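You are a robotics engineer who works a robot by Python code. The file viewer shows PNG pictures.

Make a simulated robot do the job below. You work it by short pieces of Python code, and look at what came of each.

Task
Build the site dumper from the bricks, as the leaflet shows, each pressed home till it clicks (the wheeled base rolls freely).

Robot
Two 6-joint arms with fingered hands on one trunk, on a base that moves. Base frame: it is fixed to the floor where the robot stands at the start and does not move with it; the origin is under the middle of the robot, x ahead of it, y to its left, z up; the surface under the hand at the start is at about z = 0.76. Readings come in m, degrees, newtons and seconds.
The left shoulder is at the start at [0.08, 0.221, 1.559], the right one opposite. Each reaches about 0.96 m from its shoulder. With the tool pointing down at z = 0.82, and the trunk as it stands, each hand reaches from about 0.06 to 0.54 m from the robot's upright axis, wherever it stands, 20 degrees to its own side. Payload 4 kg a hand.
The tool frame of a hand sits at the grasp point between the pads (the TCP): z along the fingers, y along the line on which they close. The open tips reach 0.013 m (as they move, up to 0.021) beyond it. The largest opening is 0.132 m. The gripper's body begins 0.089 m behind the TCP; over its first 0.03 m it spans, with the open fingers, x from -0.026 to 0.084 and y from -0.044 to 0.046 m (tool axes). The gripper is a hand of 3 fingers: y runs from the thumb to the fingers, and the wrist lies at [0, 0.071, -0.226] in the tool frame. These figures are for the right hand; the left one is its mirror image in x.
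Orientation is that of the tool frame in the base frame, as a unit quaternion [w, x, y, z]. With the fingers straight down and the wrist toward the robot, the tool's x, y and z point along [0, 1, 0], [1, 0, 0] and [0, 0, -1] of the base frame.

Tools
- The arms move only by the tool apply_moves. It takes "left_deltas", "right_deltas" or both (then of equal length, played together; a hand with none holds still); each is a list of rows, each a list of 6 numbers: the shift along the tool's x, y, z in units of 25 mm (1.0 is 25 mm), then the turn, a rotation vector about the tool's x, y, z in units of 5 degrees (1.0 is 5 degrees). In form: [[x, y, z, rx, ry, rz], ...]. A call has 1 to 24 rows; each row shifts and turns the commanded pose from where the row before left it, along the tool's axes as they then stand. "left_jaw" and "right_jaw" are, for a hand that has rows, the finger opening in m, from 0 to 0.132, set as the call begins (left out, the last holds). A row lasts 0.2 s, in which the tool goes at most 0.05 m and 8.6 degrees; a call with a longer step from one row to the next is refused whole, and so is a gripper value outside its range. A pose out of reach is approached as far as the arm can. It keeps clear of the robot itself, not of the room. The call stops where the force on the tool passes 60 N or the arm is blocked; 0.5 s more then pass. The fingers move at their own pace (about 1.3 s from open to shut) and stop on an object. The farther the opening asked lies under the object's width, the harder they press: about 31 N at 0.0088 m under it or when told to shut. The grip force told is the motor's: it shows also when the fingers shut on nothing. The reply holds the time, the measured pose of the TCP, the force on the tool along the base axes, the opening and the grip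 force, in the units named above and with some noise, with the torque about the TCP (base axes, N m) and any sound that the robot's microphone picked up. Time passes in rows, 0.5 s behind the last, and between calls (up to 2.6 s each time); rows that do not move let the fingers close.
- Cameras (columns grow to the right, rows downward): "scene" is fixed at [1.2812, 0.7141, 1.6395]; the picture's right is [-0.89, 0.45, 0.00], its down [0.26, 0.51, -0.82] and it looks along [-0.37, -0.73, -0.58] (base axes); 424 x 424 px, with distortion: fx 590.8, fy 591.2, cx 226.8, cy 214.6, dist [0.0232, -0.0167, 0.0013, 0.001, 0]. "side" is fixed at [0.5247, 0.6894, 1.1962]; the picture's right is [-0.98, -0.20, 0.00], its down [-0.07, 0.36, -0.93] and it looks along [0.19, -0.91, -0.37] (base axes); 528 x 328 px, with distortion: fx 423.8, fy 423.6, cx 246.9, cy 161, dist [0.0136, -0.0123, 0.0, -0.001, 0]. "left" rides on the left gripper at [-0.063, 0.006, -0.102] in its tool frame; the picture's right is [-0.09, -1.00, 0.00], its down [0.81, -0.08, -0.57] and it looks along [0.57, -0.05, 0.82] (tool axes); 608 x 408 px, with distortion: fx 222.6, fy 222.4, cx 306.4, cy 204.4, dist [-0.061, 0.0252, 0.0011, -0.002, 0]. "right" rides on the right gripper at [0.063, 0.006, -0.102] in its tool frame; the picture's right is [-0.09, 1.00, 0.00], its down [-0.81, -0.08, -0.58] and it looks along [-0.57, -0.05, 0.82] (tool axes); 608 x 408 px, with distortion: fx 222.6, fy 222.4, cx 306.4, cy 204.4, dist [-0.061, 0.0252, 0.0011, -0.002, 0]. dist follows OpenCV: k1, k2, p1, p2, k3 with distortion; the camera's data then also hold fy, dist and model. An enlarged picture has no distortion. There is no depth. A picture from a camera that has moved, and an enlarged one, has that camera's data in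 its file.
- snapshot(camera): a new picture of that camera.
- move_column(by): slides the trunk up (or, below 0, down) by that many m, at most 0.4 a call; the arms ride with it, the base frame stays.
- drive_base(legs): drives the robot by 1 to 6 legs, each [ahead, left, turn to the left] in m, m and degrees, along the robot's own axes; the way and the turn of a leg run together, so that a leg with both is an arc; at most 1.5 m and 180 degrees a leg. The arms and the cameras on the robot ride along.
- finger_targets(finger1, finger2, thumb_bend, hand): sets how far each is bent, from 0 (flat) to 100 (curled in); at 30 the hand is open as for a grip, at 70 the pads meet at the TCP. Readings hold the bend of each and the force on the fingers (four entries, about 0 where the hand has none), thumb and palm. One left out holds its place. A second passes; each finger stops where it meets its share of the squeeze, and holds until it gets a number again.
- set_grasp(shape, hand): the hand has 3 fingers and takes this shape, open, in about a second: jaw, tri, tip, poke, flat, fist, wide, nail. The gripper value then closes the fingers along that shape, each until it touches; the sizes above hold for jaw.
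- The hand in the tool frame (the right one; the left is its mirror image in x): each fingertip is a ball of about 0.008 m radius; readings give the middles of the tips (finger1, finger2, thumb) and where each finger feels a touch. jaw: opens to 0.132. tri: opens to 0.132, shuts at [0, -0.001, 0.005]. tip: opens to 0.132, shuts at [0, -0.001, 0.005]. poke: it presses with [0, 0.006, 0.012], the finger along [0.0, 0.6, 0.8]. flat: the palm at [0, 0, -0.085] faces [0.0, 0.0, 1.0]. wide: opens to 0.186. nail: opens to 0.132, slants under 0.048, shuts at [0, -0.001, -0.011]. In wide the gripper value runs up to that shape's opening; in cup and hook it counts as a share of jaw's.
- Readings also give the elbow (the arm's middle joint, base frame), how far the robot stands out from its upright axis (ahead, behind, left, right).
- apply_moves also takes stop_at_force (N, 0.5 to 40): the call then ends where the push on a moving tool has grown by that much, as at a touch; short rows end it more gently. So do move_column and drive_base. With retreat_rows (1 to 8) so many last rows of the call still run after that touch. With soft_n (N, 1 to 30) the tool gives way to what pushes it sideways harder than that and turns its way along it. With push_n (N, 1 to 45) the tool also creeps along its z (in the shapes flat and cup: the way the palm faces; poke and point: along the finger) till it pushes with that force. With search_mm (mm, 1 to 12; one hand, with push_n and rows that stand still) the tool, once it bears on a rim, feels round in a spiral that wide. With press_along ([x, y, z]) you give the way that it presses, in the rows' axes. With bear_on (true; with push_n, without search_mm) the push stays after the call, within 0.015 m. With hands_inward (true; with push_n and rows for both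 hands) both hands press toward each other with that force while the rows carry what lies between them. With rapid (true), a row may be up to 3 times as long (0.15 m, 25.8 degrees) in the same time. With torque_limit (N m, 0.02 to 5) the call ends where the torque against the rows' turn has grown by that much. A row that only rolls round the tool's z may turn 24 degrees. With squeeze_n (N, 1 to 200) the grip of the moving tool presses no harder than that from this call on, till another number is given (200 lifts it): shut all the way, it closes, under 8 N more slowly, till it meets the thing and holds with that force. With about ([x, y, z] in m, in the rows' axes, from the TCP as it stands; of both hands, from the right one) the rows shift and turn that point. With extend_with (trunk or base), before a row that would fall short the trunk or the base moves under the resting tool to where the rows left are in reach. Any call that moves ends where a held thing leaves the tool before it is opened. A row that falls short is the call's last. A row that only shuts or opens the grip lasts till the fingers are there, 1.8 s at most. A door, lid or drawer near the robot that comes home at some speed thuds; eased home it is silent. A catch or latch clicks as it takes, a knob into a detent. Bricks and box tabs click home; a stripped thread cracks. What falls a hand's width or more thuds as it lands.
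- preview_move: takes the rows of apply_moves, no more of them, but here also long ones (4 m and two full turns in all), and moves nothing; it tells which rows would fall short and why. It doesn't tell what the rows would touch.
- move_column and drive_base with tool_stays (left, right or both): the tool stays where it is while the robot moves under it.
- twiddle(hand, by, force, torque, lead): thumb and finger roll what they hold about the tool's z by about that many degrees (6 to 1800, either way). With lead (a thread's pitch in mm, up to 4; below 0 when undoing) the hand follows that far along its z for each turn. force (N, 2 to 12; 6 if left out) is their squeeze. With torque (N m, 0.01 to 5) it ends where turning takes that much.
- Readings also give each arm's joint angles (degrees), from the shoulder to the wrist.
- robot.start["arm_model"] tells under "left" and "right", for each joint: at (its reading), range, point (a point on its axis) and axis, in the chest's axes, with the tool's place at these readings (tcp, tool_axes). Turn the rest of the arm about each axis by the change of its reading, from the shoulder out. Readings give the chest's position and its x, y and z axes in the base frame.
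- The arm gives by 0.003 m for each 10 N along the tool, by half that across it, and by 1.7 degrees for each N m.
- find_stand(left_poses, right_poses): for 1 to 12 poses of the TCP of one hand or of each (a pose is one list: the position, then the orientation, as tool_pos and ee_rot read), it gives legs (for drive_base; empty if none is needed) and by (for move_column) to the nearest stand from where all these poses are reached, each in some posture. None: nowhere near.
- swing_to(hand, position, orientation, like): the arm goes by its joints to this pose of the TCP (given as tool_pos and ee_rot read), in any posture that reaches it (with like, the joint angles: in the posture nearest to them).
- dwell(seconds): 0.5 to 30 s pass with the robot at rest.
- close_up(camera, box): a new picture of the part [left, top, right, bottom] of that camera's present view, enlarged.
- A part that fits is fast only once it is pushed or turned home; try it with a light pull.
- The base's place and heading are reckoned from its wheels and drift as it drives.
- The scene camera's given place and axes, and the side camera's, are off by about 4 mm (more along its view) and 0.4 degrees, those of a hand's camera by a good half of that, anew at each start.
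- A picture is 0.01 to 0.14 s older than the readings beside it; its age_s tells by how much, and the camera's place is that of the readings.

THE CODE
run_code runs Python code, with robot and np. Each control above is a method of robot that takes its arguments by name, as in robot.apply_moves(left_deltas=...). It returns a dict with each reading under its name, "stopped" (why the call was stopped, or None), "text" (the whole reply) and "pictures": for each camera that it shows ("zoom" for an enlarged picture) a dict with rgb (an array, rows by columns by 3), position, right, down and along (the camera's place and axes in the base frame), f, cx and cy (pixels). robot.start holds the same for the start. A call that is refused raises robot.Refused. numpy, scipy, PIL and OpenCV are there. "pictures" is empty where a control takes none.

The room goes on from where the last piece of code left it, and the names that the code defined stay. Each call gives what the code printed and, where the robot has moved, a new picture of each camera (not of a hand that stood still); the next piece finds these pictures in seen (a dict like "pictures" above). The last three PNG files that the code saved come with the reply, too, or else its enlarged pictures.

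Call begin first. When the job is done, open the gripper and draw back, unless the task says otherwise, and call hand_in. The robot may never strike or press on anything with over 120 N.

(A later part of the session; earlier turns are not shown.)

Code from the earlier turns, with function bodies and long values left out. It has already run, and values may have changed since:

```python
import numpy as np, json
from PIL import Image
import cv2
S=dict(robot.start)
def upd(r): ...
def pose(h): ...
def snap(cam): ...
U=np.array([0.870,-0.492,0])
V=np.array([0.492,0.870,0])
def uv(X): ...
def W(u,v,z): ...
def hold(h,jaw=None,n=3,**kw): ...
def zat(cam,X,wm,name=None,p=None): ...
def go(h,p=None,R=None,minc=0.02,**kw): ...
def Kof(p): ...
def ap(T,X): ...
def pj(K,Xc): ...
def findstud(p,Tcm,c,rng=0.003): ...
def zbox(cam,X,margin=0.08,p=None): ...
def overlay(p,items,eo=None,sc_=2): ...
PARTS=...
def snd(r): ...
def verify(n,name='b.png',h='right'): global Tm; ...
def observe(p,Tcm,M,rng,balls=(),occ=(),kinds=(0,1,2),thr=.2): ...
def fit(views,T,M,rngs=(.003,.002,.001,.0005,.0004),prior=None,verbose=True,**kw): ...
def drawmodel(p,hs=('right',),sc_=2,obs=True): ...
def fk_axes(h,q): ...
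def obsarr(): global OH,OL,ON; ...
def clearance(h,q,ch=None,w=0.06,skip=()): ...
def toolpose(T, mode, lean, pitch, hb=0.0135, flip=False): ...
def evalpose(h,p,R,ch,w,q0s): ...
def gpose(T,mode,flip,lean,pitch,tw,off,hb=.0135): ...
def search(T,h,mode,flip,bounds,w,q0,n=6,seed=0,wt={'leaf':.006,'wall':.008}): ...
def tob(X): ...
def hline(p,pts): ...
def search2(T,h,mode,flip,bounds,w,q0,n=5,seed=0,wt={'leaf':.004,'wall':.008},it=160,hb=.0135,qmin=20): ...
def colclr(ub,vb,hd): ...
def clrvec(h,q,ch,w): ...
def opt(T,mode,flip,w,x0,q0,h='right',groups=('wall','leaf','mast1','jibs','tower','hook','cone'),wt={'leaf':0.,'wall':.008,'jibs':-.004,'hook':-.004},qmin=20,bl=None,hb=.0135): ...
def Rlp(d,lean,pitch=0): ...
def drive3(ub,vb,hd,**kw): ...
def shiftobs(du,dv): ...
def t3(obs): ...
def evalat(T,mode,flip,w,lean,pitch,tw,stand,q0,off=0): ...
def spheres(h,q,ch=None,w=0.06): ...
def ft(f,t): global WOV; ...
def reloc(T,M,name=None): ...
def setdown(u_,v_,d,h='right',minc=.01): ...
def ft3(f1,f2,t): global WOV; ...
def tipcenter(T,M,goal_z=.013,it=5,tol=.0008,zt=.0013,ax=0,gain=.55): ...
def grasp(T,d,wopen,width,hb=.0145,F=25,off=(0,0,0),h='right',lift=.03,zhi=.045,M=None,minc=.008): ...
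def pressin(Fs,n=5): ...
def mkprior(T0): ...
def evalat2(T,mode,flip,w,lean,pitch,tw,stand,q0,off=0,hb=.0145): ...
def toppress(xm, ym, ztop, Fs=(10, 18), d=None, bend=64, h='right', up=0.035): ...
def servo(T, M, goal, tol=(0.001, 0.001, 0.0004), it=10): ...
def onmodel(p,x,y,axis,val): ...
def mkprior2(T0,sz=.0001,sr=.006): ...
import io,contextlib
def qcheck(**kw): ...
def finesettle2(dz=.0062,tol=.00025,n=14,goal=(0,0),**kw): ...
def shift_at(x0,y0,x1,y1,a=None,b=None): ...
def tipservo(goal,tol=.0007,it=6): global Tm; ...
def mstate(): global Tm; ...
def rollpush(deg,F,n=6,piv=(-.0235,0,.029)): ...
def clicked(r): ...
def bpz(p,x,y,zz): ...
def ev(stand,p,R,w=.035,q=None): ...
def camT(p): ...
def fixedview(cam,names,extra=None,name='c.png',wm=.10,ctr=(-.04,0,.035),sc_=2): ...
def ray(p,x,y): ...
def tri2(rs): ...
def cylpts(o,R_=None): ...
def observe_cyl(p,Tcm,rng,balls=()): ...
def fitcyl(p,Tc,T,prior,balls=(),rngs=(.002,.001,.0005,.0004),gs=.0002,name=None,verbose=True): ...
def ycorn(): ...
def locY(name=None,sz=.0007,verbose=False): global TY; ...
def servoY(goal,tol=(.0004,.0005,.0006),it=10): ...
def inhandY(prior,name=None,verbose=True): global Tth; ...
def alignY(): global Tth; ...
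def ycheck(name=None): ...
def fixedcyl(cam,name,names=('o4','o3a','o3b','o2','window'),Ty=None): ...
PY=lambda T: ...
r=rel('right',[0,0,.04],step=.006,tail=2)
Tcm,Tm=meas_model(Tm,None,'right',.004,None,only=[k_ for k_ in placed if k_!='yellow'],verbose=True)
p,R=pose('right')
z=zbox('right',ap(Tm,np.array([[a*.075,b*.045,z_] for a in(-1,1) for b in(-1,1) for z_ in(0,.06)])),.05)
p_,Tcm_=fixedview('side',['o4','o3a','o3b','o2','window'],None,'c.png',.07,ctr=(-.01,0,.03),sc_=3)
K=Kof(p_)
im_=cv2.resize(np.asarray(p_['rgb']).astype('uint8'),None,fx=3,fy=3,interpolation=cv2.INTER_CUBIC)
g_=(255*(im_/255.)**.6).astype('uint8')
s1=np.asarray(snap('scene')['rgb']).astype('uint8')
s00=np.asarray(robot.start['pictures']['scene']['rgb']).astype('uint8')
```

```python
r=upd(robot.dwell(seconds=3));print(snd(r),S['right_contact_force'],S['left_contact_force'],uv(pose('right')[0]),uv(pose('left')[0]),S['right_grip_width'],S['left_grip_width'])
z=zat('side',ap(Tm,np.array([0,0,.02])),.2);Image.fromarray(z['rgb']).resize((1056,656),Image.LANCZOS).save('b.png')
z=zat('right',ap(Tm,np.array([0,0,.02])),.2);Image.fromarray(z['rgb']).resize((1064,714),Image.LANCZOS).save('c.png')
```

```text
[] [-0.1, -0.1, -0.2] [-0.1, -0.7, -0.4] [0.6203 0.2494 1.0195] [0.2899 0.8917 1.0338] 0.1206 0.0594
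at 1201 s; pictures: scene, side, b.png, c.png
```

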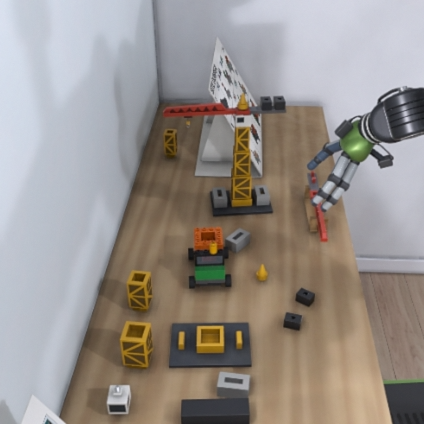

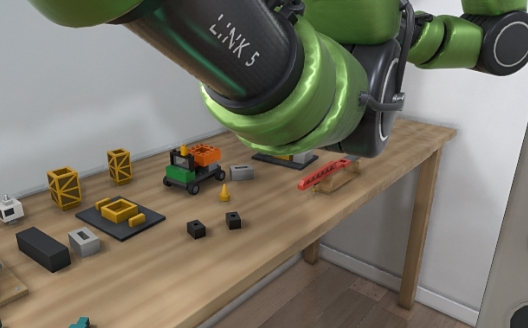

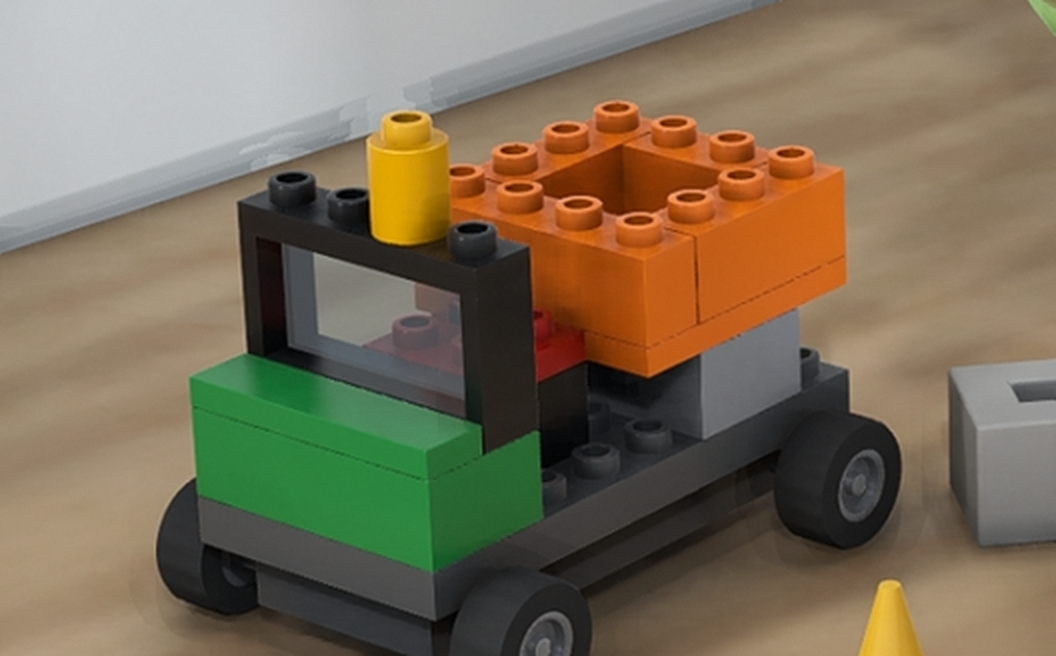

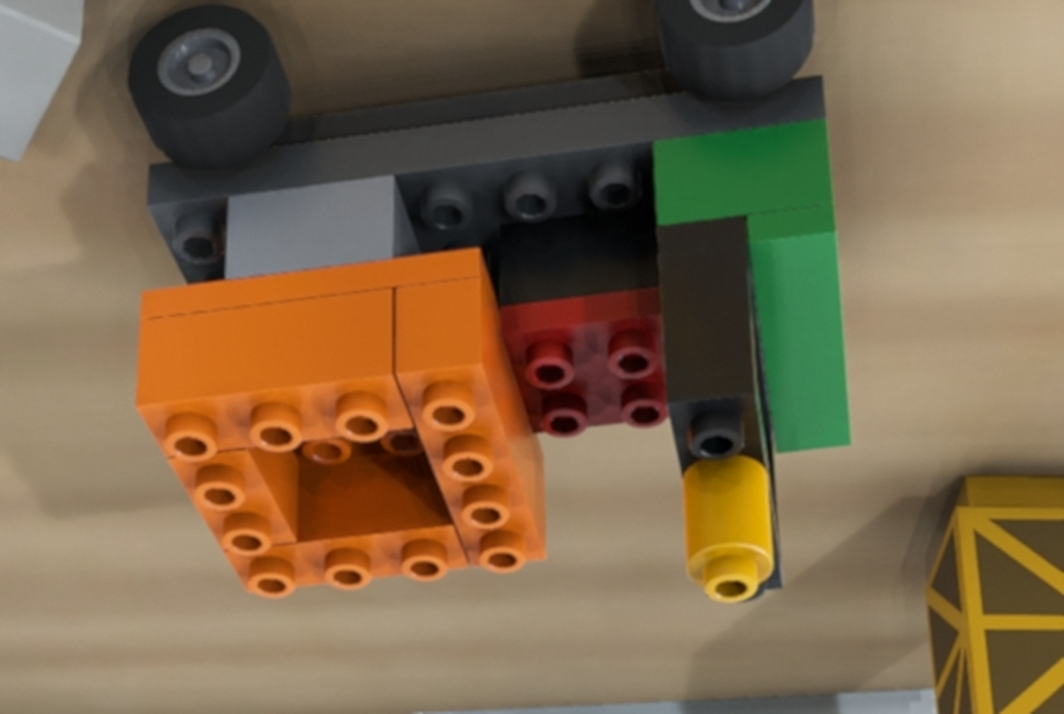

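Request:
hand_in()

```text
Handed in.
```

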